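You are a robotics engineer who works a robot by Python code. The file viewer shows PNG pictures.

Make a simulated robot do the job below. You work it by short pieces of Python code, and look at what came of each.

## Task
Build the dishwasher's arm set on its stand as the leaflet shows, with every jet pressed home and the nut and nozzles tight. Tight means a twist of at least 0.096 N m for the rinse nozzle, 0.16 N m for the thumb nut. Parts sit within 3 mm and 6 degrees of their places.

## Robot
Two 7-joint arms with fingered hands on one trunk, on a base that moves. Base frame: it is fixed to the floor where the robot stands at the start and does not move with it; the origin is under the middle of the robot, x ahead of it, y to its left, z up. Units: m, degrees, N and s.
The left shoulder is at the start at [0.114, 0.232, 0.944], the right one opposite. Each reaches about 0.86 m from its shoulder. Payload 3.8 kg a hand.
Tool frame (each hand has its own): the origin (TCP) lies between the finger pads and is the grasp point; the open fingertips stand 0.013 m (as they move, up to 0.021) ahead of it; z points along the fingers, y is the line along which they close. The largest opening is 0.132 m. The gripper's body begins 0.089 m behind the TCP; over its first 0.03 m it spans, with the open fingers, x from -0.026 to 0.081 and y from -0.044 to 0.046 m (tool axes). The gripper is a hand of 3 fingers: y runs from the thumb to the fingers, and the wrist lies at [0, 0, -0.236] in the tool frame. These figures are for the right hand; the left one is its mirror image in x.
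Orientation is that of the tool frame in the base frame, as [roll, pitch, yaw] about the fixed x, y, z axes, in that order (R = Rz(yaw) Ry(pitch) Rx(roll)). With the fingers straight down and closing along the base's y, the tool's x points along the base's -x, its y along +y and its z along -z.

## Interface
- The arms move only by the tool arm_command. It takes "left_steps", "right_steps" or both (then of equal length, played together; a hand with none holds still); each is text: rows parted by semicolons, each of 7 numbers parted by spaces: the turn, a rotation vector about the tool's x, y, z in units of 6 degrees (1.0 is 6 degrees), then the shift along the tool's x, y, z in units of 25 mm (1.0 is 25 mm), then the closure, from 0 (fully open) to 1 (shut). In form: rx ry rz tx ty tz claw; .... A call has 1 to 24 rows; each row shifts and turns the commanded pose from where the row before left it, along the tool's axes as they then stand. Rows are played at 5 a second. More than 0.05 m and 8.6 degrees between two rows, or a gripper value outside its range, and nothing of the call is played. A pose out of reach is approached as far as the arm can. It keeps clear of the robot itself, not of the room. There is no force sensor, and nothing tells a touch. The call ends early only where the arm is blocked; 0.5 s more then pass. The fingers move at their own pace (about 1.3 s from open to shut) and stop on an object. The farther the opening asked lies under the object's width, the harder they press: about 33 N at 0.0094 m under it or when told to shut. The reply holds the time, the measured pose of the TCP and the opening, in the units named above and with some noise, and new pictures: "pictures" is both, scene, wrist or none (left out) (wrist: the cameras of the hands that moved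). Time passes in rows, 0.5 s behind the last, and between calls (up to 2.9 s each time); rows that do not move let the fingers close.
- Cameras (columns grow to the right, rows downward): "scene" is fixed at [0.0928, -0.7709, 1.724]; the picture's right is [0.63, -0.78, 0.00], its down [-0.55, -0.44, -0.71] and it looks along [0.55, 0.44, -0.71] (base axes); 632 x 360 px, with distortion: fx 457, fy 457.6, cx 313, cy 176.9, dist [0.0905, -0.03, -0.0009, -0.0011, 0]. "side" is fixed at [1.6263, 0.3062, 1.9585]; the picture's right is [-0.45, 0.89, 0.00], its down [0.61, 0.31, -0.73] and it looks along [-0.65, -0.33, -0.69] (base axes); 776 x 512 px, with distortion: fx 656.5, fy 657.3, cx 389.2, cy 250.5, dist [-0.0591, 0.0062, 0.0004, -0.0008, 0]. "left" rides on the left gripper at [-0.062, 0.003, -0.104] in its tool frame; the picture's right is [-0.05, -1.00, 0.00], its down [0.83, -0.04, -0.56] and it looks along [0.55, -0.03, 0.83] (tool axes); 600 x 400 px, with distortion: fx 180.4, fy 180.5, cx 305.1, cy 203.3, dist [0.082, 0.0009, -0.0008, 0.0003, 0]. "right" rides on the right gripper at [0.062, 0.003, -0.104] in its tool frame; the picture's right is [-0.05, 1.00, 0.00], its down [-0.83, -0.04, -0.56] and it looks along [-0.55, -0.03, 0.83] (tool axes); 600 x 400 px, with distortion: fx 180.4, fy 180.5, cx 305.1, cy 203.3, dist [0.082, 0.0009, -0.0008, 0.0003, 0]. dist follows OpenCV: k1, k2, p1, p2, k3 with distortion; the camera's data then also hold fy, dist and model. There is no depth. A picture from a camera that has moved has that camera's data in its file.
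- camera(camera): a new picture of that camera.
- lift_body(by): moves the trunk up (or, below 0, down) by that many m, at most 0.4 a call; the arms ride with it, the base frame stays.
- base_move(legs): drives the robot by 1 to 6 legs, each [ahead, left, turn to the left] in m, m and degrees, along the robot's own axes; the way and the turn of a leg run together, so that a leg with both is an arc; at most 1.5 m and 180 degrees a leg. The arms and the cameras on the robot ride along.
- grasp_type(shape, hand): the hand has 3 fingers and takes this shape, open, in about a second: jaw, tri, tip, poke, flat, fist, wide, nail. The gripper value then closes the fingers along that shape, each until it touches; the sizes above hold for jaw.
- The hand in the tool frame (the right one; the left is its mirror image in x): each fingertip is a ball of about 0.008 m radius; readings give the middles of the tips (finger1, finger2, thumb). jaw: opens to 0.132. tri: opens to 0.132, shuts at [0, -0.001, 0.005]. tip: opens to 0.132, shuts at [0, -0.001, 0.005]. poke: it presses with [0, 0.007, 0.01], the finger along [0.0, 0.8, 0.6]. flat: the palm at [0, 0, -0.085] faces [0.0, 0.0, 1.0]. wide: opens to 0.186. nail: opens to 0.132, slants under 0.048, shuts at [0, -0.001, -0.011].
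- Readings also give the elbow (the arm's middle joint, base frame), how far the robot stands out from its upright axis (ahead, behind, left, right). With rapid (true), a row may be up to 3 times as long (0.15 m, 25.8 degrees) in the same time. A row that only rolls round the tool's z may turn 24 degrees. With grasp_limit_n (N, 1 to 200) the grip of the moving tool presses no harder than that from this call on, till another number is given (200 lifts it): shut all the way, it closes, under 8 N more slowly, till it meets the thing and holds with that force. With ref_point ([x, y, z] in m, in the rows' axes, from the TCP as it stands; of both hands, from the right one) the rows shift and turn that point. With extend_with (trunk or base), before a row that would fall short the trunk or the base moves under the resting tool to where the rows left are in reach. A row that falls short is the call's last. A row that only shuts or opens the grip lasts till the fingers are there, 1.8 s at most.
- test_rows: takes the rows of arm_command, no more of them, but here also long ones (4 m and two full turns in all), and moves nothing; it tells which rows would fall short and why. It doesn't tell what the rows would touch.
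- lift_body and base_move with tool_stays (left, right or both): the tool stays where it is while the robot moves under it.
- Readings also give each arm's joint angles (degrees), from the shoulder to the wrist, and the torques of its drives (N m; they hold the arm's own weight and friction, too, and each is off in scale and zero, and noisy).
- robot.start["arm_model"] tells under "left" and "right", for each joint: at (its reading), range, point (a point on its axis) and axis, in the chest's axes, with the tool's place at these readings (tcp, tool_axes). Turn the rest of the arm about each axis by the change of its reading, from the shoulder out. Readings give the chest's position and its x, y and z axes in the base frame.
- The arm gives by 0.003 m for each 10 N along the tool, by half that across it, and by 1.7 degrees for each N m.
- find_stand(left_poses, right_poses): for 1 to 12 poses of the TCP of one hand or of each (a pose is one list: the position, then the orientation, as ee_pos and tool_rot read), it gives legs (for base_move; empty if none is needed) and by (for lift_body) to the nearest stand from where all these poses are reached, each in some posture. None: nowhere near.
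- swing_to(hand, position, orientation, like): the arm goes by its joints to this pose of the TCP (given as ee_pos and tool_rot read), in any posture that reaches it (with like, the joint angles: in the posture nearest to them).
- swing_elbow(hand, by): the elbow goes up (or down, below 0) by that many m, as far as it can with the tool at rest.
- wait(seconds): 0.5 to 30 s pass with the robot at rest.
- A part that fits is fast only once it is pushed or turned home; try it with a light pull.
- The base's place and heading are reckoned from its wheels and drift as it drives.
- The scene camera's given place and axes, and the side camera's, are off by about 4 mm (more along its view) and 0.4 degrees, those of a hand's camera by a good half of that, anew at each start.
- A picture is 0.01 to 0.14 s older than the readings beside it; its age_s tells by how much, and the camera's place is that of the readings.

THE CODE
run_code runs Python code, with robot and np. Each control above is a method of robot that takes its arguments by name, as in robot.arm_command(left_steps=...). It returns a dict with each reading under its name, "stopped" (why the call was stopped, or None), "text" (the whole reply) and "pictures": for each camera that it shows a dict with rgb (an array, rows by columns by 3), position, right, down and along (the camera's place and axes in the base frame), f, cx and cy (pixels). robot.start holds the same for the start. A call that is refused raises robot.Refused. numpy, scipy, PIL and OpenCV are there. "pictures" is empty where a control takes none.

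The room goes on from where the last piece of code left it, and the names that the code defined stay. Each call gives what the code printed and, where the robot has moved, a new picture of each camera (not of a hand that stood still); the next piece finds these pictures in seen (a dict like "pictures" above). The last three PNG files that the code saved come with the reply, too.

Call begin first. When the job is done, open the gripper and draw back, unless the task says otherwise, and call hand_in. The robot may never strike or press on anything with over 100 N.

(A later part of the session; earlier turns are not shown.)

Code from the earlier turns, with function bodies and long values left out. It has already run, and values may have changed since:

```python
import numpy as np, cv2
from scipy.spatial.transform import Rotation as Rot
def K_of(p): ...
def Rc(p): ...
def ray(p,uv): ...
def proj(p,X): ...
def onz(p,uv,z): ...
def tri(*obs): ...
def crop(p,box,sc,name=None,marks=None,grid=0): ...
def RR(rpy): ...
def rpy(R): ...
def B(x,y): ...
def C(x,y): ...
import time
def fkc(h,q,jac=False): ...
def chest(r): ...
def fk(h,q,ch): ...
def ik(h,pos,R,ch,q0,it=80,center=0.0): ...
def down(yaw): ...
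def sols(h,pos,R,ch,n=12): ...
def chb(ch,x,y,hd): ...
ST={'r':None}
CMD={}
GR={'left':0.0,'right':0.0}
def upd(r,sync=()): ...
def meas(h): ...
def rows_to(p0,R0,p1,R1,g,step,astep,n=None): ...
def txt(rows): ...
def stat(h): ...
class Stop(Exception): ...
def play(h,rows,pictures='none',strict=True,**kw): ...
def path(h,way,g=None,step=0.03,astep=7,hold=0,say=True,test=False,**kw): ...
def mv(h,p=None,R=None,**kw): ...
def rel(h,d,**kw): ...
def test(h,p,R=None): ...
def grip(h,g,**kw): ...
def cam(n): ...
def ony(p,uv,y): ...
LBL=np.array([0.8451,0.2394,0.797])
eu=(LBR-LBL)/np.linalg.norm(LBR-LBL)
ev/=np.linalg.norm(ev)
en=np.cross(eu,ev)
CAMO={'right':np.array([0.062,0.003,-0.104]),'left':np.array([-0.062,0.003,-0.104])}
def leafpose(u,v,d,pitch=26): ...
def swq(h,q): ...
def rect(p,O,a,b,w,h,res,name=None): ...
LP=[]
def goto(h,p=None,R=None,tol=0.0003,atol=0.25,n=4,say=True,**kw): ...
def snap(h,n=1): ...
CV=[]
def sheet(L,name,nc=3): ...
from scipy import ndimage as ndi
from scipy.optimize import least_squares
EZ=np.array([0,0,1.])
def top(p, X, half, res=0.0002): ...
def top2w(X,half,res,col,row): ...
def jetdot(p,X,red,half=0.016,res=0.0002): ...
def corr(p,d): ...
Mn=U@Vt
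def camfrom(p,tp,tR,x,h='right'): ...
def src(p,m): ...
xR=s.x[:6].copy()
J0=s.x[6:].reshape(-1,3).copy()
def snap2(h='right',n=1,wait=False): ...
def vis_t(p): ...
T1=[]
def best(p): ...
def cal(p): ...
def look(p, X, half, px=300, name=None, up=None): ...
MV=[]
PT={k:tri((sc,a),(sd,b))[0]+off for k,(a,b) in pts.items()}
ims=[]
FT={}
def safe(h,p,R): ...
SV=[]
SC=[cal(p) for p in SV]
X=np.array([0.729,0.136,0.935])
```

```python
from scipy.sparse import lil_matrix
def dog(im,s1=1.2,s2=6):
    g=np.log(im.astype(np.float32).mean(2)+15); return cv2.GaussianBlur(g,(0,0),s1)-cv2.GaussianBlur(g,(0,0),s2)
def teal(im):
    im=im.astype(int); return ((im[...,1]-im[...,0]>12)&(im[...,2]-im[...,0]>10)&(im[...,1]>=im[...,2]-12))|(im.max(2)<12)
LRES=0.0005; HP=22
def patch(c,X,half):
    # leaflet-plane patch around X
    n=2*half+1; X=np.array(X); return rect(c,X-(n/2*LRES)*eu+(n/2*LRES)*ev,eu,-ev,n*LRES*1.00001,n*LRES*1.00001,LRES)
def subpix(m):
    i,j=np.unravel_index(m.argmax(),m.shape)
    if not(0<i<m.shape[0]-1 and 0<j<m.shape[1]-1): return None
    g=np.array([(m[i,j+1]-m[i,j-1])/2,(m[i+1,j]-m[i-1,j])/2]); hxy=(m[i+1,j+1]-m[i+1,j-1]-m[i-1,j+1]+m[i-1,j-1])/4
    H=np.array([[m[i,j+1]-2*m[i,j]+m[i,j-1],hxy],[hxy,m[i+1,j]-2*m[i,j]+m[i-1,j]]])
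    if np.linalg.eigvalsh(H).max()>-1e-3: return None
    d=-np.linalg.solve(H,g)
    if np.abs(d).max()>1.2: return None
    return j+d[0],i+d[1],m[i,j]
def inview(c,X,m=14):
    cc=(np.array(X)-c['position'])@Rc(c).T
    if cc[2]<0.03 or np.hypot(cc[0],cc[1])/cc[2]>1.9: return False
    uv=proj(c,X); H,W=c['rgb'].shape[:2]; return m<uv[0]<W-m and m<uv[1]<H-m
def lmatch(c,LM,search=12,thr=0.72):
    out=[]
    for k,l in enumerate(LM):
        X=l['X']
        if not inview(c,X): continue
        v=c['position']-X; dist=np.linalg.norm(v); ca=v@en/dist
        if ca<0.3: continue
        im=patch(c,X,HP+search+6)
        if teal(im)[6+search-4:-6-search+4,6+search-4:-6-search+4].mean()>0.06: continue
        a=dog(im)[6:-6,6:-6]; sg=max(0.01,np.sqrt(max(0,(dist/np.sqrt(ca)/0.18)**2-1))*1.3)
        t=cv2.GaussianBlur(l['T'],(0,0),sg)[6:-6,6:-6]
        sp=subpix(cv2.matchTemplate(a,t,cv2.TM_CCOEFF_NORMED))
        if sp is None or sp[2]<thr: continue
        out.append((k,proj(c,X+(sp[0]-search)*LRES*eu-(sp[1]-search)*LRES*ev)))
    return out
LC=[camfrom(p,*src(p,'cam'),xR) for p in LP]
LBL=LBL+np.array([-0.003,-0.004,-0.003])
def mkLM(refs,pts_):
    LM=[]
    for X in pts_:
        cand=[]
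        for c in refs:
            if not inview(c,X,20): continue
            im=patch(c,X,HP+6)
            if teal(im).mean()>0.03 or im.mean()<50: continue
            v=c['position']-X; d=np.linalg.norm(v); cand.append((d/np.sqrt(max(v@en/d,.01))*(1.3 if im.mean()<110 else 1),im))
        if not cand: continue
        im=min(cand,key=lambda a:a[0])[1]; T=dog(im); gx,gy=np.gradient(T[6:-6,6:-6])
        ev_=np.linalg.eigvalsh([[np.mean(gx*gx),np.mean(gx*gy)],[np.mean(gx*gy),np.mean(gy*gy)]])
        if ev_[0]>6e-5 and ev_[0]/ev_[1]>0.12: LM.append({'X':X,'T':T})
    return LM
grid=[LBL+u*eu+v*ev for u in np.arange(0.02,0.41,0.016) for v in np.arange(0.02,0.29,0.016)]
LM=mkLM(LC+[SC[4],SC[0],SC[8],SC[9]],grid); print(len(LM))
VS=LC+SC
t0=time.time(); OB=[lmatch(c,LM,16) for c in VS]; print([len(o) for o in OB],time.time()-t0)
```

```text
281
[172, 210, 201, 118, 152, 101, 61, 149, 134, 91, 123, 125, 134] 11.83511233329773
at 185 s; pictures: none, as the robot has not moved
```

```python
def prior(p): return best(p) if 'cp' in p else src(p,'cam')
MATV=CV+MV+[T1[0],T1[13],T1[14],T1[16]]
JO=[]
for i,p in enumerate(MATV):
    c=cal(p); o_=[]
    for k in range(8):
        o=jetdot(c,J0[k],k in(0,7))
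        if o and np.linalg.norm(o[0]-proj(c,J0[k]))<2.2 and teal(top(c,J0[k],0.006)).mean()<0.02 : o_.append((k,o[0]))
    JO.append(o_)
print([len(o) for o in JO])
def runBA(OB):
    global xR,J0,en,eu,ev
    raw=LP+SV+MATV; nL=len(LM); nv=len(raw)
    O=[(np.array([k for k,_ in o],int),np.array([u for _,u in o]).reshape(-1,2)) for o in OB]+[(np.array([nL+k for k,_ in o],int),np.array([u for _,u in o]).reshape(-1,2)) for o in JO]
    PR=[prior(p) for p in raw]; X0=np.vstack([[l['X'] for l in LM],J0]); c0=X0[:nL].mean(0)
    sig=[np.r_[[0.0006]*3,[np.radians(0.09)]*3]*(1 if 'cp' in p else 1.4) for p in raw]
    def cams(x): return [camfrom(raw[i],PR[i][0]+x[9+6*i:12+6*i],Rot.from_rotvec(x[12+6*i:15+6*i]).as_matrix()@PR[i][1],x) for i in range(nv)]
    def res(x):
        X=x[9+6*nv:].reshape(-1,3); r_=[]
        for c,(k,u) in zip(cams(x),O):
            if len(k):
                e=(proj(c,X[k])-u)/0.2; e=e/np.sqrt(1+(e**2).sum(1,keepdims=True)/4)**0.9; r_.append(e.ravel())
        n=en+x[6]*eu+x[7]*ev
        r_.append(((X[:nL]-c0)@n-x[8])/0.0001); r_.append((x[9:9+6*nv]/np.concatenate(sig))); r_.append(((X[:nL]-X0[:nL])/0.05).ravel())
        return np.concatenate(r_)
    x0=np.r_[xR,0,0,0,np.zeros(6*nv),X0.ravel()]; m=len(res(x0)); Sp=lil_matrix((m,len(x0))); r0=0; b=9+6*nv
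    for i,(k,u) in enumerate(O):
        for kk in k:
            Sp[r0:r0+2,:6]=1; Sp[r0:r0+2,9+6*i:15+6*i]=1; Sp[r0:r0+2,b+3*kk:b+3*kk+3]=1; r0+=2
    for kk in range(nL): Sp[r0,6:9]=1; Sp[r0,b+3*kk:b+3*kk+3]=1; r0+=1
    for i in range(6*nv): Sp[r0,9+i]=1; r0+=1
    for i in range(3*nL): Sp[r0,b+i]=1; r0+=1
    from scipy.optimize._numdiff import approx_derivative,group_columns
    import scipy.sparse.linalg as sl
    Sp=Sp.tocsr(); gr=group_columns(Sp); x=x0.copy()
    for it in range(25):
        f=res(x); J=approx_derivative(res,x,method='2-point',abs_step=1e-7,sparsity=(Sp,gr),f0=f); H=(J.T@J).toarray(); dx=-np.linalg.solve(H+1e-3*np.eye(len(x)),J.T@f); a=1
        while (res(x+a*dx)**2).sum()>(f**2).sum() and a>0.01: a/=2
        x+=a*dx
        if np.abs(a*dx[:b]).max()<3e-6: break
    cs=cams(x); X=x[b:].reshape(-1,3)
    print('it',it,'handeye mm',x[:3]*1000,'deg',np.degrees(x[3:6]),'sd',np.sqrt(np.diag(np.linalg.inv(H))[:6])*1000,'plane',x[6:9])
    print('med px',[round(float(np.median(np.linalg.norm(proj(c,X[k])-u,axis=1))),2) for c,(k,u) in zip(cs,O) if len(k)])
    D=x[9:b].reshape(-1,6); print('pose dev rms mm',np.sqrt((D[:,:3]**2).mean(0))*1000,'deg',np.degrees(np.sqrt((D[:,3:]**2).mean(0))))
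    xR=x[:6].copy(); J0=X[nL:].copy(); n=en+x[6]*eu+x[7]*ev; en=n/np.linalg.norm(n); eu=eu-en*(eu@en); eu/=np.linalg.norm(eu); ev=np.cross(en,eu)
    for l,Xk in zip(LM,X): l['X']=Xk
    return cs,c0+en*x[8]
t0=time.time(); cs,c0=runBA(OB); print(time.time()-t0)
LBL=LBL-en*((LBL-c0)@en)
grid=[LBL+u*eu+v*ev for u in np.arange(0.02,0.41,0.016) for v in np.arange(0.02,0.29,0.016)]
LC=cs[:3]; SC=cs[3:13]
LM=mkLM(LC+[SC[4],SC[0],SC[8],SC[9]],grid); OB=[lmatch(c,LM,6) for c in LC+SC]; print([len(o) for o in OB])
cs,c0=runBA(OB); LC=cs[:3]; SC=cs[3:13]; MC=cs[13:]
print(J0,np.linalg.norm(np.diff(J0,axis=0),axis=1),en,LBL)
```

```text
[4, 6, 3, 5, 6, 4, 4, 3, 6, 3, 5, 1, 6, 5, 1, 5, 5, 2, 1, 6, 5, 5, 5]
it 10 handeye mm [ 0.6674 -0.5454 -2.04  ] deg [ 0.1407 -0.0606  0.2996] sd [0.1893 0.1745 0.5795 0.6288 0.8129 0.9469] plane [0.0027 0.0003 0.0024]
med px [0.06, 0.07, 0.06, 0.08, 0.07, 0.07, 0.06, 0.08, 0.07, 0.08, 0.09, 0.11, 0.06, 0.03, 0.04, 0.06, 0.06, 0.04, 0.03, 0.09, 0.06, 0.06, 0.04, 0.02, 0.02, 0.07, 0.02, 0.03, 0.06, 0.09, 0.05, 0.05, 0.03, 0.04, 0.03, 0.05]
pose dev rms mm [0.3139 0.3685 0.3413] deg [0.0378 0.0225 0.0449]
2.5688257217407227
[171, 211, 200, 117, 151, 97, 59, 149, 128, 88, 120, 126, 132]
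it 19 handeye mm [ 0.6651 -0.5472 -2.0713] deg [ 0.1427 -0.061   0.2989] sd [0.1894 0.1742 0.5795 0.6294 0.8122 0.9467] plane [-0.      0.      0.0001]
med px [0.06, 0.06, 0.06, 0.08, 0.06, 0.07, 0.06, 0.07, 0.08, 0.08, 0.08, 0.11, 0.07, 0.03, 0.04, 0.06, 0.06, 0.04, 0.03, 0.09, 0.06, 0.06, 0.04, 0.02, 0.02, 0.07, 0.03, 0.03, 0.06, 0.09, 0.05, 0.05, 0.03, 0.04, 0.03, 0.05]
pose dev rms mm [0.3149 0.3698 0.3477] deg [0.0368 0.0231 0.0439]
[[ 0.8096 -0.297   0.828 ]
 [ 0.7929 -0.3491  0.8278]
 [ 0.7762 -0.4014  0.8277]
 [ 0.7594 -0.4537  0.8277]
 [ 0.7427 -0.506   0.8276]
 [ 0.7259 -0.5582  0.8276]
 [ 0.7091 -0.6105  0.8275]
 [ 0.6924 -0.6628  0.8276]] [0.0548 0.0549 0.0549 0.0549 0.0549 0.0549 0.0549] [-0.8542  0.1483  0.4984] [0.8395 0.2358 0.7955]
at 185 s; pictures: none, as the robot has not moved
```

```python
def lookbasis(p,X,up=None):
    a=np.array(X,float)-p['position']; a/=np.linalg.norm(a); u=EZ if up is None else np.array(up,float)
    r_=np.cross(a,u); r_/=np.linalg.norm(r_); return a,r_,np.cross(a,r_)
def look2uv(p,X,half,px,col,row):
    a,r_,d=lookbasis(p,X); return proj(p,np.array(X)+(col/px*2-1)*half*r_+(row/px*2-1)*half*d)
def circ(c,r,n=48,R=None):
    t=np.linspace(0,2*np.pi,n+1); P=np.c_[r*np.cos(t),r*np.sin(t),0*t]
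    return np.array(c)+(P if R is None else P@R.T)
def over(p,X,half,px,curves=(),gain=1.0):
    X=np.array(X,float); im=look(p,X,half,px).copy()
    if gain!=1: im=(255*(im/255.)**(1/gain)).astype(np.uint8)
    a,r_,d=lookbasis(p,X); D=(X-p['position'])@a
    for cv in curves:
        col=(255,0,255)
        if isinstance(cv,tuple): cv,col=cv
        V=np.atleast_2d(cv)-p['position']; V=V*(D/(V@a))[:,None]+p['position']-X
        P=np.c_[(V@r_/half+1)/2*px-.5,(V@d/half+1)/2*px-.5]
        for q in P: cv2.circle(im,(int(round(q[0]*16)),int(round(q[1]*16))),14,col,-1,cv2.LINE_AA,4)
    return im
X=np.array([0.729,0.136,0.935])
clk={0:(131,88),1:(432,92),3:(1041,108),4:(125,438),5:(437,440),6:(754,444)}
tip,e=tri(*[(SC[i],look2uv(SC[i],X,0.03,300,c[0]%300,c[1]%300)) for i,c in clk.items()]); print(tip,e)
SP=tip.copy()
cur=[circ(tip,0.004,16),circ([*tip[:2],tip[2]-0.026],0.006,24),circ([*tip[:2],0.816],0.022,40)]
sheet([over(SC[i],[*tip[:2],0.935],0.02,400,cur) for i in (0,1,3,4,6,8)]+[over(SC[i],[*tip[:2],0.815],0.035,400,cur) for i in (0,1,3,4,8,9)],'a.png',4)
```

```text
[0.728  0.1405 0.9478] [1.11, 0.55, 0.63, 0.68, 0.79, 0.69]
at 185 s; pictures: a.png
```

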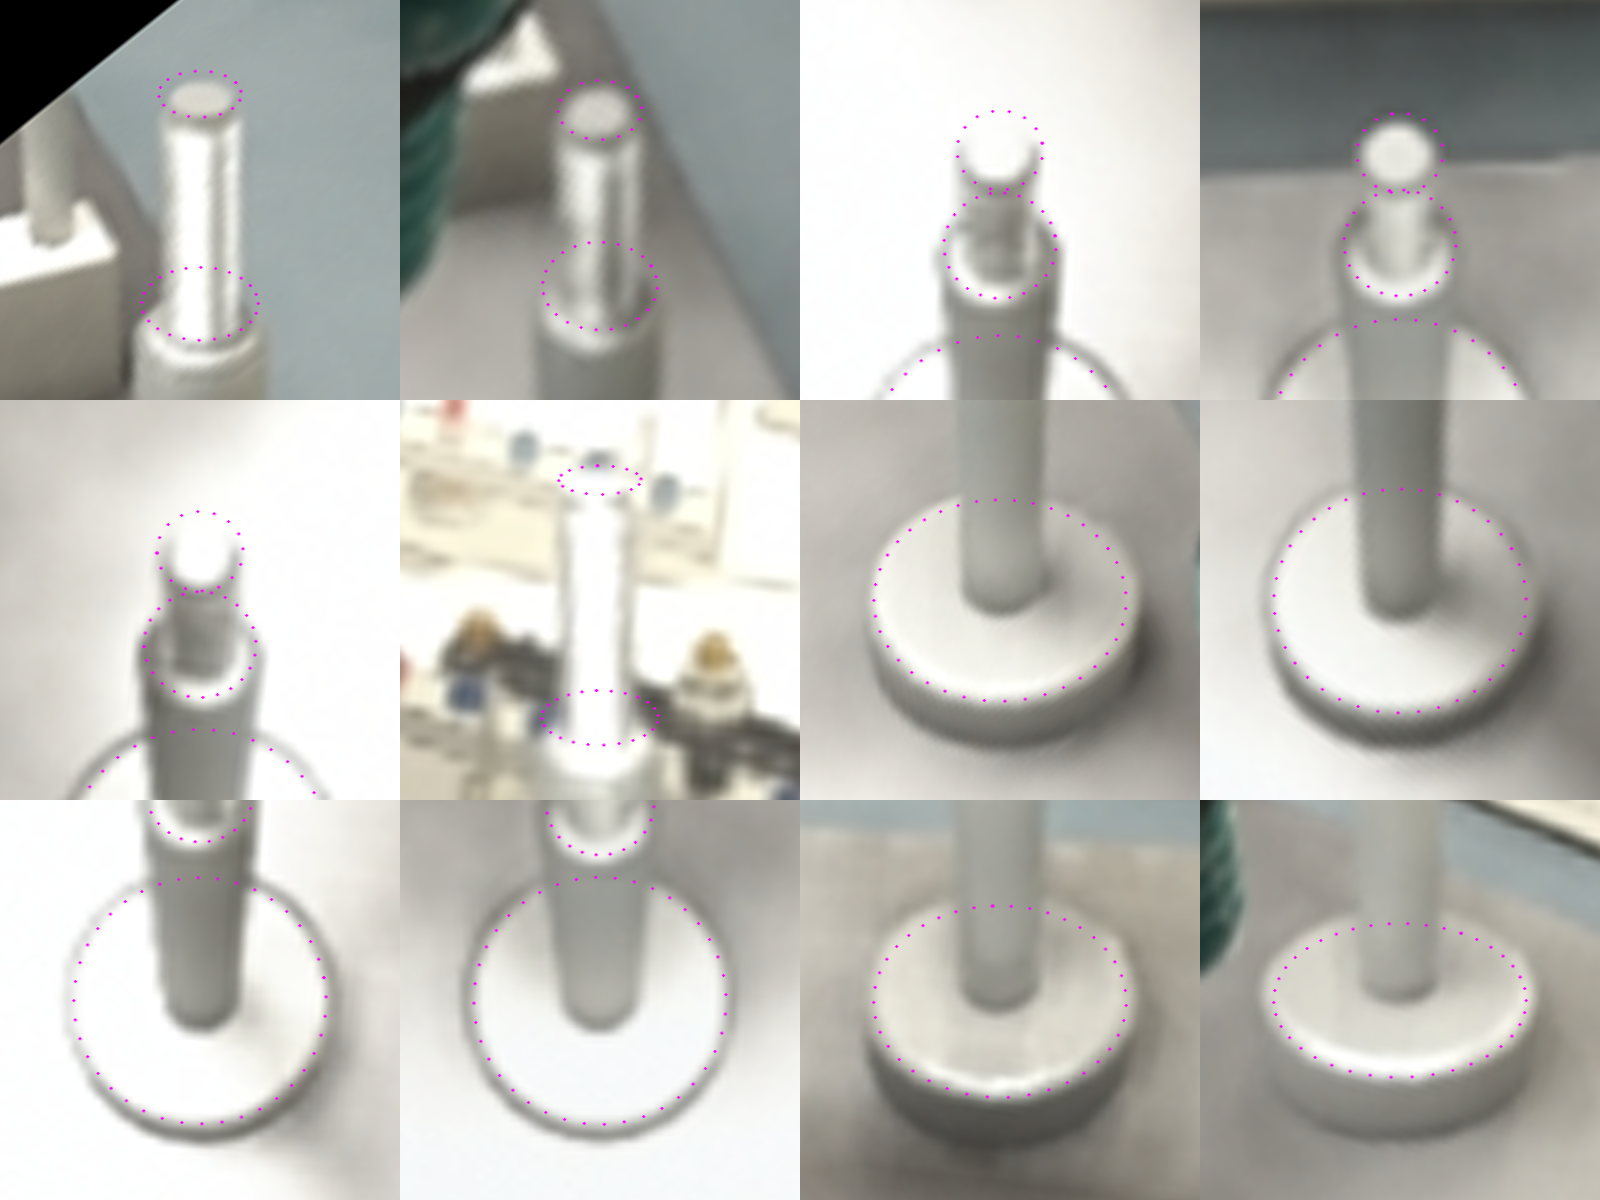

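```python
SP=np.array([0.7280,0.1405,0.9472])
def box(c,a,b,ha,hb,n=12):
    c=np.array(c,float); t=np.linspace(-1,1,n)[:,None]
    return np.vstack([c+t*ha*a+hb*b,c+t*ha*a-hb*b,c+ha*a+t*hb*b,c-ha*a+t*hb*b])
def setyaw(y):
    global sx,sy,SYAW
    SYAW=y; sx=RR([0,0,y])[:,0]; sy=RR([0,0,y])[:,1]
setyaw(-8.0)
def SW(a,b,z): return np.array([SP[0],SP[1],z])+a*sx+b*sy
def standcur():
    cur=[box(SW(0,0,0.805),sx,sy,0.0535,0.237,40)]
    for s_ in(-1,1):
        cur.append(box(SW(0,s_*0.12,0.833),sx,sy,0.03,0.006))
        for a in(-1,1): cur.append(circ(SW(a*0.022,s_*0.12,0.90),0.003,10))
    return cur
cur=standcur()
sheet([over(SC[i],SW(0,-0.12,0.86),0.055,400,cur) for i in (0,2,4,9)]+[over(SC[i],SW(0,0.12,0.86),0.055,400,cur) for i in (3,4,5,2)]+[over(SC[4],SW(0,s_*0.22,0.805),0.07,400,cur) for s_ in(-1,1)]+[over(SC[8],SW(0,s_*0.22,0.805),0.07,400,cur) for s_ in(-1,1)],'a.png',4)
```

```text
at 185 s; pictures: a.png
```

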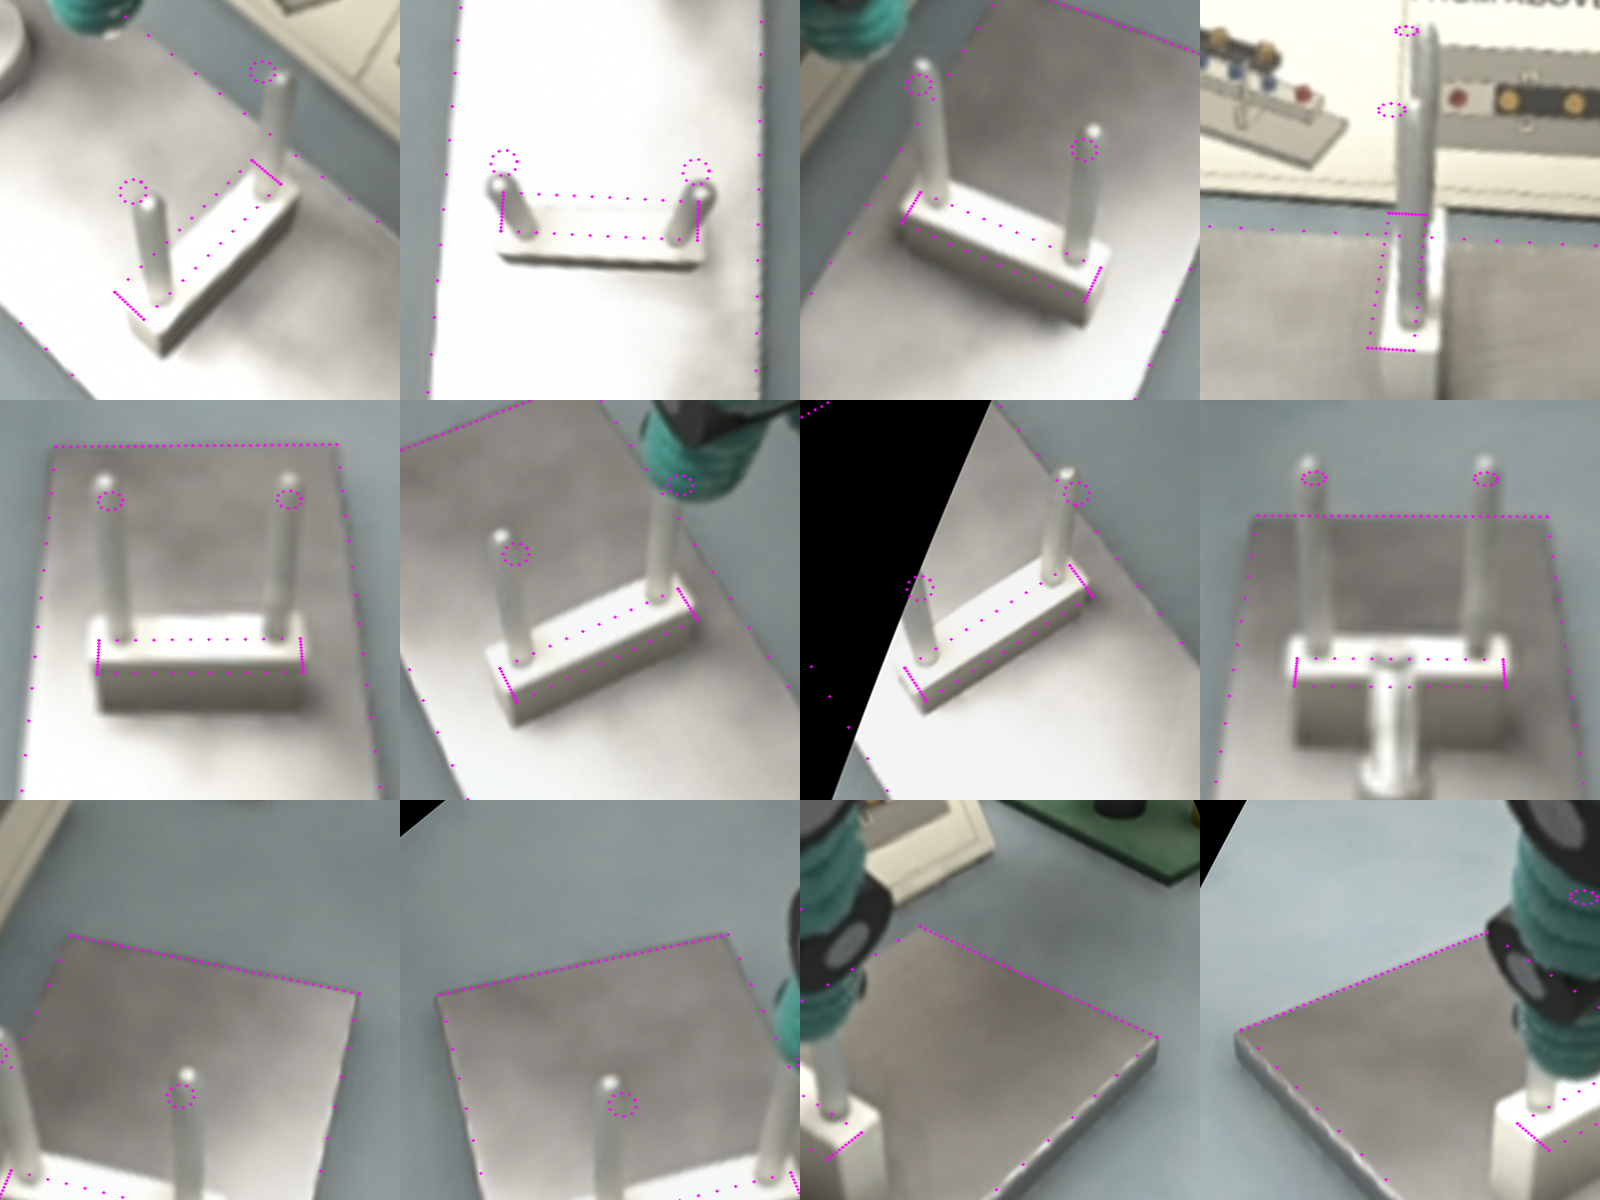

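```python
my=(J0[0]-J0[-1]); my[2]=0; my/=np.linalg.norm(my); mx=np.cross(my,EZ); MYAW=np.degrees(np.arctan2(mx[1],mx[0])); print(MYAW)
def findcirc(c,X,r,sign=1,w=0.0025,arc=None,res=0.00015,chan=None):
    # fit a horizontal circle near X (plane z=X[2]); sign=+1: brighter outside
    X=np.array(X,float).copy()
    for it in range(3):
        th=np.linspace(0,2*np.pi,72,endpoint=False); v=X-c['position']; az=np.arctan2(v[1],v[0])
        if arc=='far': th=az+np.linspace(-1.9,1.9,48)
        if arc=='near': th=az+np.pi+np.linspace(-1.9,1.9,48)
        rs=r+np.arange(-w,w+1e-9,res); D=np.c_[np.cos(th),np.sin(th),0*th]
        uv=proj(c,(X+D[:,None,:]*rs[None,:,None]).reshape(-1,3)).reshape(len(th),len(rs),2).astype(np.float32)
        im=cv2.remap(c['rgb'].astype(np.float32),uv[...,0],uv[...,1],cv2.INTER_CUBIC); f=im.mean(2) if chan is None else im@np.array(chan,np.float32)
        g=ndi.gaussian_filter1d(f,2.5,axis=1,order=1,mode='nearest')*sign; j=g.argmax(1); s_=g.max(1); ok=(j>1)&(j<len(rs)-2)&(s_>0.3*np.percentile(s_,80))
        if ok.sum()<12: return None
        P=(D*rs[j][:,None])[ok,:2]
        so=least_squares(lambda x:np.hypot(*(P-x[:2]).T)-x[2],[0,0,r],loss='cauchy',f_scale=0.0002,x_scale=1e-3)
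        X[:2]+=so.x[:2]; r=so.x[2]; w=max(0.0015,w*0.7)
    return X,r,np.median(np.abs(so.fun)),ok.mean()
def multicirc(cs,X,r,sign,say=True,maxd=0.3,**kw):
    X=np.array(X,float)
    for it in range(2):
        ob_=[];rr=[]
        for c in cs:
            if not inview(c,X,20) or np.linalg.norm(X-c['position'])>maxd or teal(top(c,X,r+0.002,0.0005)).mean()>0.03: continue
            o=findcirc(c,X,r,sign,**kw)
            if o and o[2]<0.00025 and abs(o[1]-r)<0.002: ob_.append((c,proj(c,o[0]))); rr.append(o[1])
        if len(ob_)<2: print('few',X); return X,r
        for k in range(3):
            X1,e=tri(*ob_); keep=[i for i in range(len(e)) if e[i]<max(0.4,2.5*np.median(e))]; ob_=[ob_[i] for i in keep]; rr=[rr[i] for i in keep]
        X=X1; r=np.median(rr)
    if say: print(X,'dia %.1f'%(2000*r),len(ob_),'med px',np.median(e))
    return X,r
G={}
for k,r_,sg,kw in [('w1',0.022,-1,dict(arc='far')),('w2',0.022,-1,dict(arc='far')),('nut',0.017,-1,dict(arc='far')),('bronze',0.018,-1,dict(arc='far',chan=[1,-1,0])),('spacer',0.0125,1,dict(arc='far',chan=[-1,1,0]))]:
    print(k,end=' '); G[k]=multicirc(MC,PT[k],r_,sg,w=0.004,**kw)
for k,r_ in [('w1',0.0073),('w2',0.0073),('nut',0.0043),('spacer',0.0075)]:
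    print(k,'hole',end=' '); multicirc(MC,G[k][0],r_,1,arc='near')
print('rinse hub hole'); G['rinseC']=multicirc(MC,PT['rinseC'],0.0075,1,w=0.003)
print('wash hole'); G['washC']=multicirc(MC,PT['washC'],0.0073,1,w=0.003)
Cw=G['washC'][0]
def strip(c,C,a,b,ha,hb,res=0.0003): return rect(c,C+ha*a+hb*b,-b,-a,2*hb,2*ha,res)
sheet([strip(MC[i],Cw,mx,my,0.03,0.235) for i in (1,2,3,13,19)]+[strip(MC[i],G['rinseC'][0]-[0,0,0.008],mx,my,0.03,0.235) for i in (1,13,5)],'a.png',1)
```

```text
-17.76082666687755
w1 [ 0.6678 -0.3893  0.8113] dia 44.1 10 med px 0.20500000000000002
w2 [ 0.6244 -0.5023  0.8114] dia 44.2 9 med px 0.16
nut [ 0.6984 -0.3068  0.8134] dia 33.8 7 med px 0.3
bronze [ 0.7632 -0.6875  0.8104] dia 36.2 4 med px 0.10500000000000001
spacer few [ 0.7309 -0.2491  0.8303]
w1 hole [ 0.6679 -0.3893  0.8112] dia 14.3 11 med px 0.19
w2 hole [ 0.6243 -0.5022  0.8113] dia 14.1 12 med px 0.16
nut hole [ 0.6984 -0.3068  0.8133] dia 8.3 7 med px 0.29
spacer hole few [ 0.7309 -0.2491  0.8303]
rinse hub hole
[ 0.8149 -0.4993  0.8344] dia 14.9 4 med px 0.065
wash hole
[ 0.8791 -0.5234  0.8285] dia 14.5 14 med px 0.12
at 185 s; pictures: a.png
```

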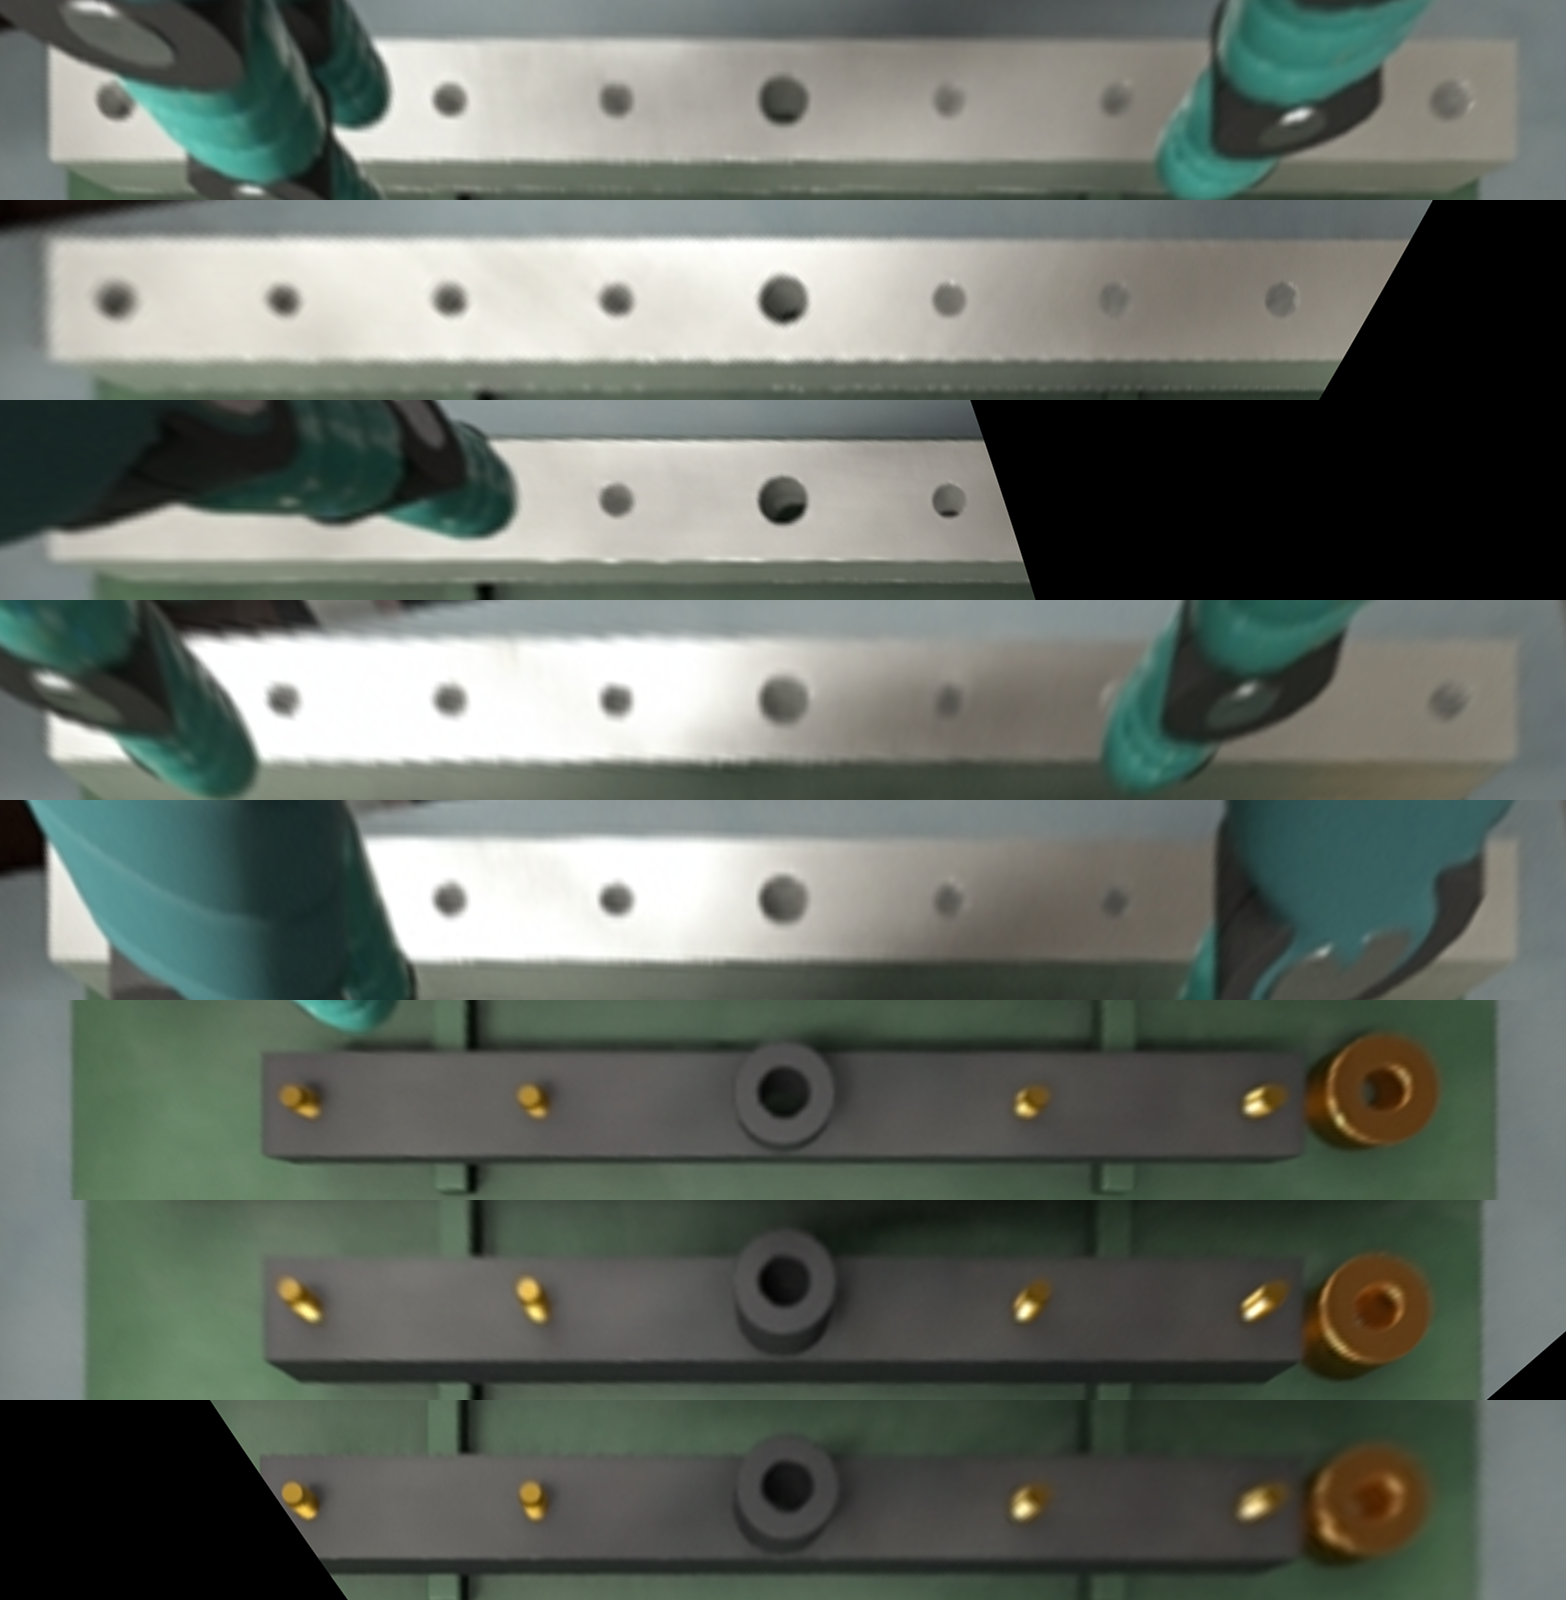

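```python
ct=camfrom(SV[0],np.zeros(3),np.eye(3),xR)
def onx(p,uv,x):
    d=ray(p,uv); o=p['position']; return o+d*(x-o[0])/d[0]
for nm,uv,x in [('th tip',(268.5,190),0),('th j1',(246.5,195),0.009),('th j2',(186,229),0.011),('f1 tip',(347.5,171.5),0.012),('f1 j1',(381.5,170),0.021),('f1 j2',(436,199),0.023),
  ('.9 th tip',(289.5,190),0),('.9 th j1',(266,194),0.009),('.9 th j2',(209,227),0.011),('.9 f1 tip',(326,172),0.012),('.9 f1 j1',(359,170),0.021),('.9 f1 j2',(412,198),0.023)]:
    print(nm,(onx(ct,uv,x)*1000).round(1))
def bestviews(cs,X,n,r=0.02):
    L=[c for c in cs if inview(c,X,15) and teal(top(c,X,r,0.001)).mean()<0.03]
    return sorted(L,key=lambda c:np.linalg.norm(c['position']-X))[:n]
ZM=0.7985
ims=[]
mods={'bronze':(G['bronze'][0],[(0.018,0.8104),(0.018,ZM)]),'spacer':([0.7309,-0.2491],[(0.0125,0.8303),(0.0125,ZM)]),'nut':(G['nut'][0],[(0.017,0.8134),(0.017,ZM)]),'yellow':(PT['yellow'],[(0.009,0.812),(0.009,ZM),(0.0005,0.816)]),'n2':(PT['n2'],[(0.01,0.812),(0.01,ZM),(0.0005,0.817)]),'jet':(J0[3],[(0.005,0.8277),(0.009,0.82),(0.009,0.808)])}
for k,(X,cc) in mods.items():
    X=np.array([X[0],X[1],0.812]); vs=bestviews(MC,X,12); vs=sorted(vs,key=lambda c:(c['position']-X)[2]/np.linalg.norm(c['position']-X)); vs=[vs[0],vs[1],vs[-2],vs[-1]]
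    ims+=[over(c,X,0.025,300,[circ([X[0],X[1],z],r,24) for r,z in cc],1.3) for c in vs]
sheet(ims,'a.png',4)
```

```text
th tip [  0.  -26.8   6.2]
th j1 [  9.  -34.6 -14.9]
th j2 [ 11.  -51.7 -45.4]
f1 tip [12.  27.8  5.2]
f1 j1 [ 21.   41.  -14.9]
f1 j2 [ 23.   48.9 -47.4]
.9 th tip [  0.  -11.8   5. ]
.9 th j1 [  9.  -23.3 -14.6]
.9 th j2 [ 11.  -42.3 -44.8]
.9 f1 tip [12.  13.8  6. ]
.9 f1 j1 [ 21.   29.7 -13.4]
.9 f1 j2 [ 23.   41.3 -46.1]
Traceback (most recent call last):
  File "code37", line 15, in <module>
    X=np.array([X[0],X[1],0.812]); vs=bestviews(MC,X,12); vs=sorted(vs,key=lambda c:(c['position']-X)[2]/np.linalg.norm(c['position']-X)); vs=[vs[0],vs[1],vs[-2],vs[-1]]
                                                                                                                                               ~~^^^
IndexError: list index out of range
at 185 s; pictures: none, as the robot has not moved
```

```python
def teal(im):
    im=im.astype(float); return ((im[...,1]>1.3*im[...,0]+4)&(im[...,2]>1.25*im[...,0]+4)&(im[...,1]>=im[...,2]-12))|(im.max(2)<4)
G['spacer']=multicirc(MC,PT['spacer'],0.0075,1,w=0.003)
ims=[]
mods['spacer']=(G['spacer'][0],[(0.0125,G['spacer'][0][2]),(0.0125,ZM)])
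for k,(X,cc) in mods.items():
    X=np.array([X[0],X[1],0.812]); vs=bestviews(MC,X,12,0.015); vs=sorted(vs,key=lambda c:(c['position']-X)[2]/np.linalg.norm(c['position']-X)); vs=[vs[0],vs[1],vs[-2],vs[-1]]
    ims+=[over(c,X,0.025,300,[circ([X[0],X[1],z],r,24) for r,z in cc],1.3) for c in vs]
sheet(ims,'a.png',4); print(PT)
```

```text
few [ 0.7315 -0.2485  0.8283]
{'matNL': array([ 0.6856, -0.2044,  0.7962]), 'matNR': array([ 0.5372, -0.667 ,  0.7954]), 'matFR': array([ 0.8394, -0.7625,  0.7949]), 'washH0': array([ 0.9394, -0.3335,  0.83  ]), 'washC': array([ 0.8787, -0.5234,  0.8293]), 'washH8': array([ 0.8174, -0.7127,  0.828 ]), 'rinseC': array([ 0.8145, -0.499 ,  0.8341]), 'bronze': array([ 0.7627, -0.6863,  0.81  ]), 'w1': array([ 0.6676, -0.3895,  0.8117]), 'w2': array([ 0.624 , -0.5021,  0.8114]), 'nut': array([ 0.6983, -0.3073,  0.814 ]), 'spacer': array([ 0.7309, -0.2491,  0.8303]), 'yellow': array([ 0.7466, -0.3293,  0.8126]), 'redL': array([ 0.8098, -0.2968,  0.83  ]), 'redR': array([ 0.6912, -0.6625,  0.8271]), 'n1': array([ 0.6869, -0.2578,  0.809 ]), 'n2': array([ 0.6935, -0.52  ,  0.8068]), 'n3': array([ 0.6347, -0.5667,  0.8066]), 'n4': array([ 0.6494, -0.6744,  0.8062]), 'leafTR': array([ 0.9147, -0.2136,  1.0549]), 'spindle': array([0.7287, 0.1358, 0.9468]), 'standNR': array([ 0.6432, -0.0887,  0.8013]), 'standFR': array([ 0.7492, -0.1045,  0.8031]), 'tableFR': array([ 0.9321, -0.8278,  0.7863])}
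at 185 s; pictures: a.png
```

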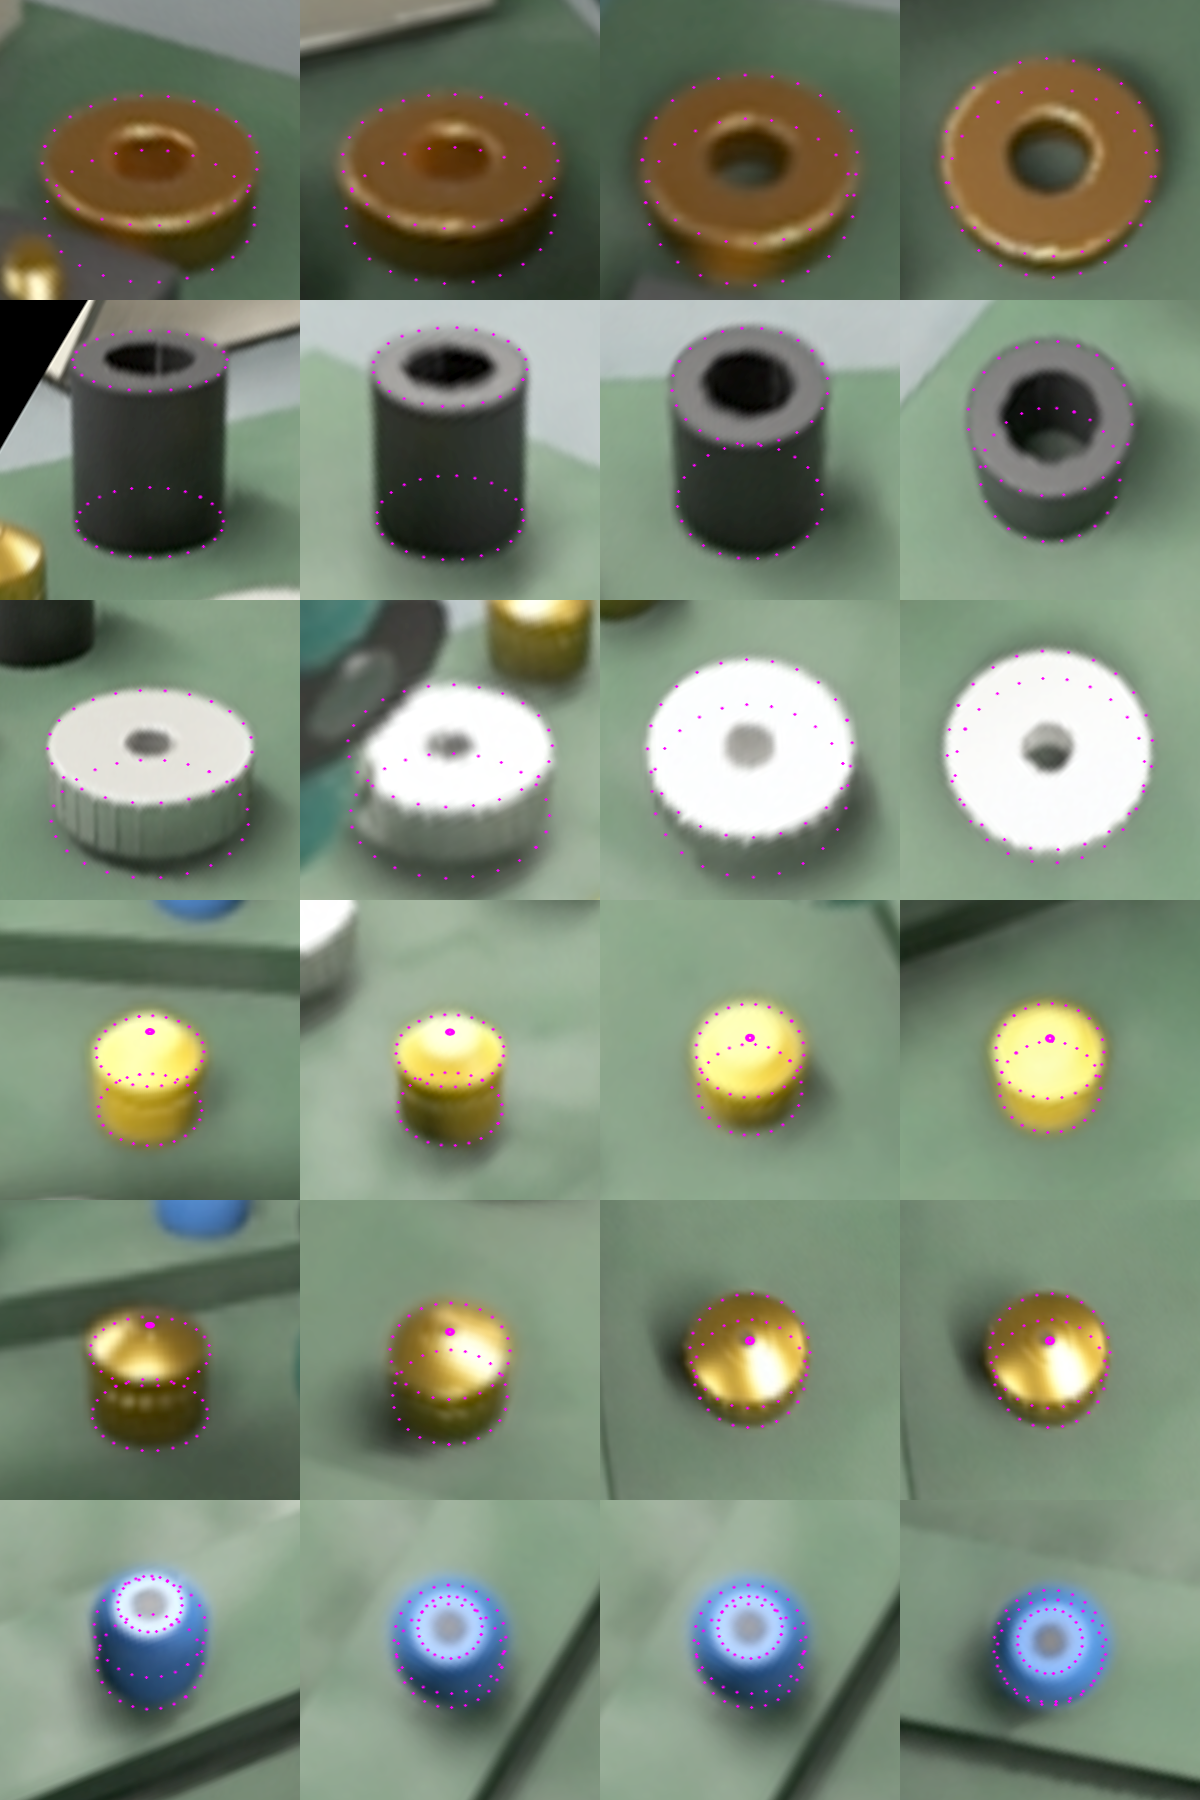

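```python
mv('right',[0.64,0.0,0.98],down(-8)); mv('right',[0.66,-0.25,0.97],down(-8)); mv('right',[0.72,-0.50,0.93],down(-30))
def obspose(C,T,dip=10):
    C=np.array(C,float); d=np.array(T,float)-C; d[2]=0; d/=np.linalg.norm(d)
    z=d*np.cos(np.radians(dip))-EZ*np.sin(np.radians(dip)); x=EZ-z*(z@EZ); x/=np.linalg.norm(x); R=np.c_[x,np.cross(z,x),z]
    return C-R@CAMO['left'],R
pL,RL=obspose([0.585,0.335,0.91],SP,15); print(pL,rpy(RL))
ch=chest(ST['r']); print(ik('left',pL,RL,ch,ST['r']['left_joint angles'],center=.3))
CMD['left']=meas('left'); print(stat('left'))
test('left',pL+[0,0,0.05],RL)
for s_ in sols('left',pL,RL,ch,20): print(s_)
```

```text
right t=186.1 p=[0.6419 0.0019 0.9796] rpy=[179.7  -0.5 172.2] open=0.1318 q=[130.8, 41.0, -72.4, 106.6, 110.0, -92.1, 13.7] err_mm=[ 1.9  1.9 -0.4] errdeg=[0.4 0.5 0.2]
right t=188.3 p=[ 0.6613 -0.2491  0.9697] rpy=[179.7  -0.4 172.1] open=0.1318 q=[116.3, 84.9, -66.0, 124.2, 111.0, -95.4, -14.0] err_mm=[ 1.3  0.9 -0.3] errdeg=[0.4 0.4 0.1]
right t=190.6 p=[ 0.7212 -0.4997  0.9319] rpy=[-179.7   -0.3  150. ] open=0.1318 q=[98.9, 103.9, -69.2, 96.7, 104.4, -90.2, -42.1] err_mm=[1.2 0.3 1.9] errdeg=[-0.1  0.4  0. ]
[0.6564 0.2429 0.943 ] [180.    -75.    -53.676]
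(array([ 81.6215, 126.6275, -93.7249, 135.1113,  39.9411,  33.9715, -55.3149]), np.float64(9.651424895899215e-05), np.float64(8.888732579529886), array([0.3116, 0.508 , 1.2013]))
left t=190.6 p=[0.6035 0.4761 1.0226] rpy=[ 179.9    0.2 -149.8] open=0.132 q=[140.9, 123.1, -93.3, 108.3, -74.0, 108.8, -44.1] err_mm=[0. 0. 0.] errdeg=[0. 0. 0.]
every row is in reach
left fingertips at the last pose, as now bent (base frame): [[0.599, 0.197, 0.979], [0.602, 0.192, 1.003], [0.72, 0.283, 0.991]]
(array([-31.3841,  81.0715,  39.7361, 130.957 , -18.2262,  25.5075,   2.1033]), np.float64(13.04295762729447), array([0.2512, 0.5348, 1.0739]))
(array([-18.0288,  71.0218,  35.4764, 131.6606, -43.6561,  32.4853,  26.0442]), np.float64(12.33942113663619), array([0.2391, 0.5259, 1.0083]))
(array([  5.5748,  44.598 ,  38.0262, 132.93  , -72.7872,  62.4084,  50.7314]), np.float64(11.070031581650255), array([0.2636, 0.4544, 0.8547]))
(array([  10.0844,   39.2049,   39.9526,  133.1815,  103.9406,  -69.5348, -127.0297]), np.float64(10.818512992713238), array([0.2787, 0.432 , 0.8292]))
(array([  26.7736,  133.122 ,  -49.6091,  133.9395, -116.0921,  -49.952 ,  106.5961]), np.float64(10.060507997095073), array([0.3761, 0.4677, 1.2624]))
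(array([ 103.6164,  128.0934, -112.1417,  134.7851,   26.6656,   30.135 ,  -44.2001]), np.float64(9.214871077604528), array([0.2917, 0.5152, 1.1742]))
(array([ 85.8422, 126.74  , -97.3129, 135.0842,  37.7181,  33.1738, -53.5116]), np.float64(8.91576812286931), array([0.3078, 0.5096, 1.1966]))
(array([153.2934,  49.9541, 143.4359, 132.6971, -95.7306, -98.3487,  87.3496]), np.float64(3.5640551990144047), array([0.5802, 0.3202, 1.2773]))
(array([153.7935,  50.5571, 143.5942, 132.6853,  84.0363,  97.5335, -92.5807]), np.float64(3.405775698510979), array([0.5777, 0.3229, 1.2789]))
at 191 s; pictures: scene, right, side
```

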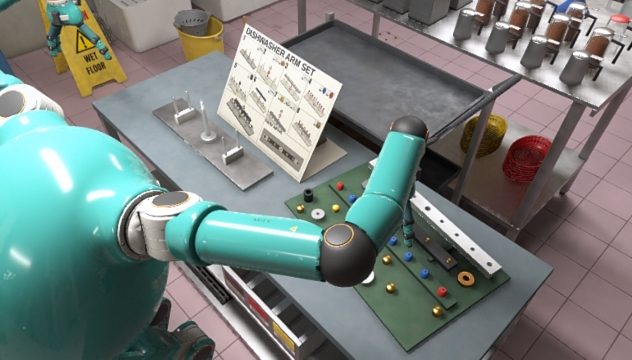

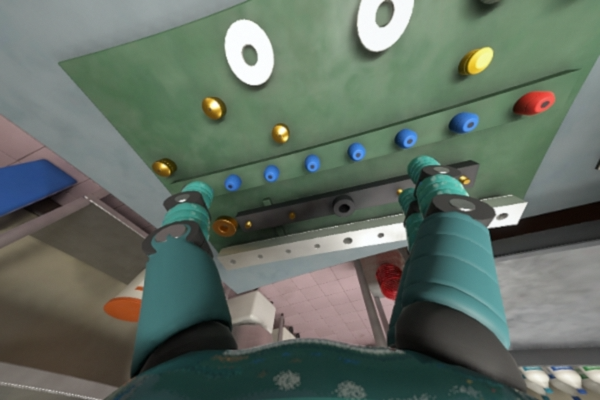

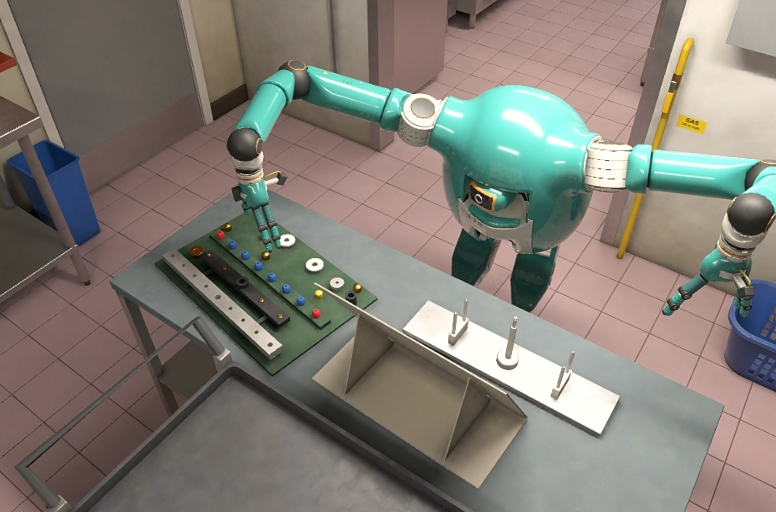

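```python
mv('left',pL+[-0.01,0.02,0.06],RL); mv('left',pL,RL); print(ST['r']['left_elbow'])
xL=np.zeros(6); MnL=Mn@np.diag([-1.,1,1]); MnL[0]*=-1
pl=snap2('left',2); print(Rc(pl)@pl['tR'],MnL)
```

```text
left t=194.6 p=[0.6468 0.2605 1.0023] rpy=[179.9 -74.9 -53.5] open=0.132 q=[131.9, 142.8, -117.9, 134.6, -16.1, 35.6, 6.4] err_mm=[ 0.4 -2.4 -0.7] errdeg=[0.1 0.1 0.1]
left t=195.7 p=[0.6558 0.2429 0.9425] rpy=[179.6 -75.1 -53.4] open=0.132 q=[134.1, 135.3, -134.5, 133.8, -4.6, 27.5, -16.0] err_mm=[-0.6 -0.  -0.5] errdeg=[-0.1  0.  -0.1]
[0.259, 0.5162, 1.1136]
[[-0.0517 -0.9987 -0.0021]
 [ 0.8308 -0.0418 -0.5549]
 [ 0.5541 -0.0304  0.8319]] [[-0.0524 -0.9986  0.0001]
 [ 0.8305 -0.0437 -0.5552]
 [ 0.5545 -0.029   0.8317]]
at 196 s; pictures: scene, left, side
```

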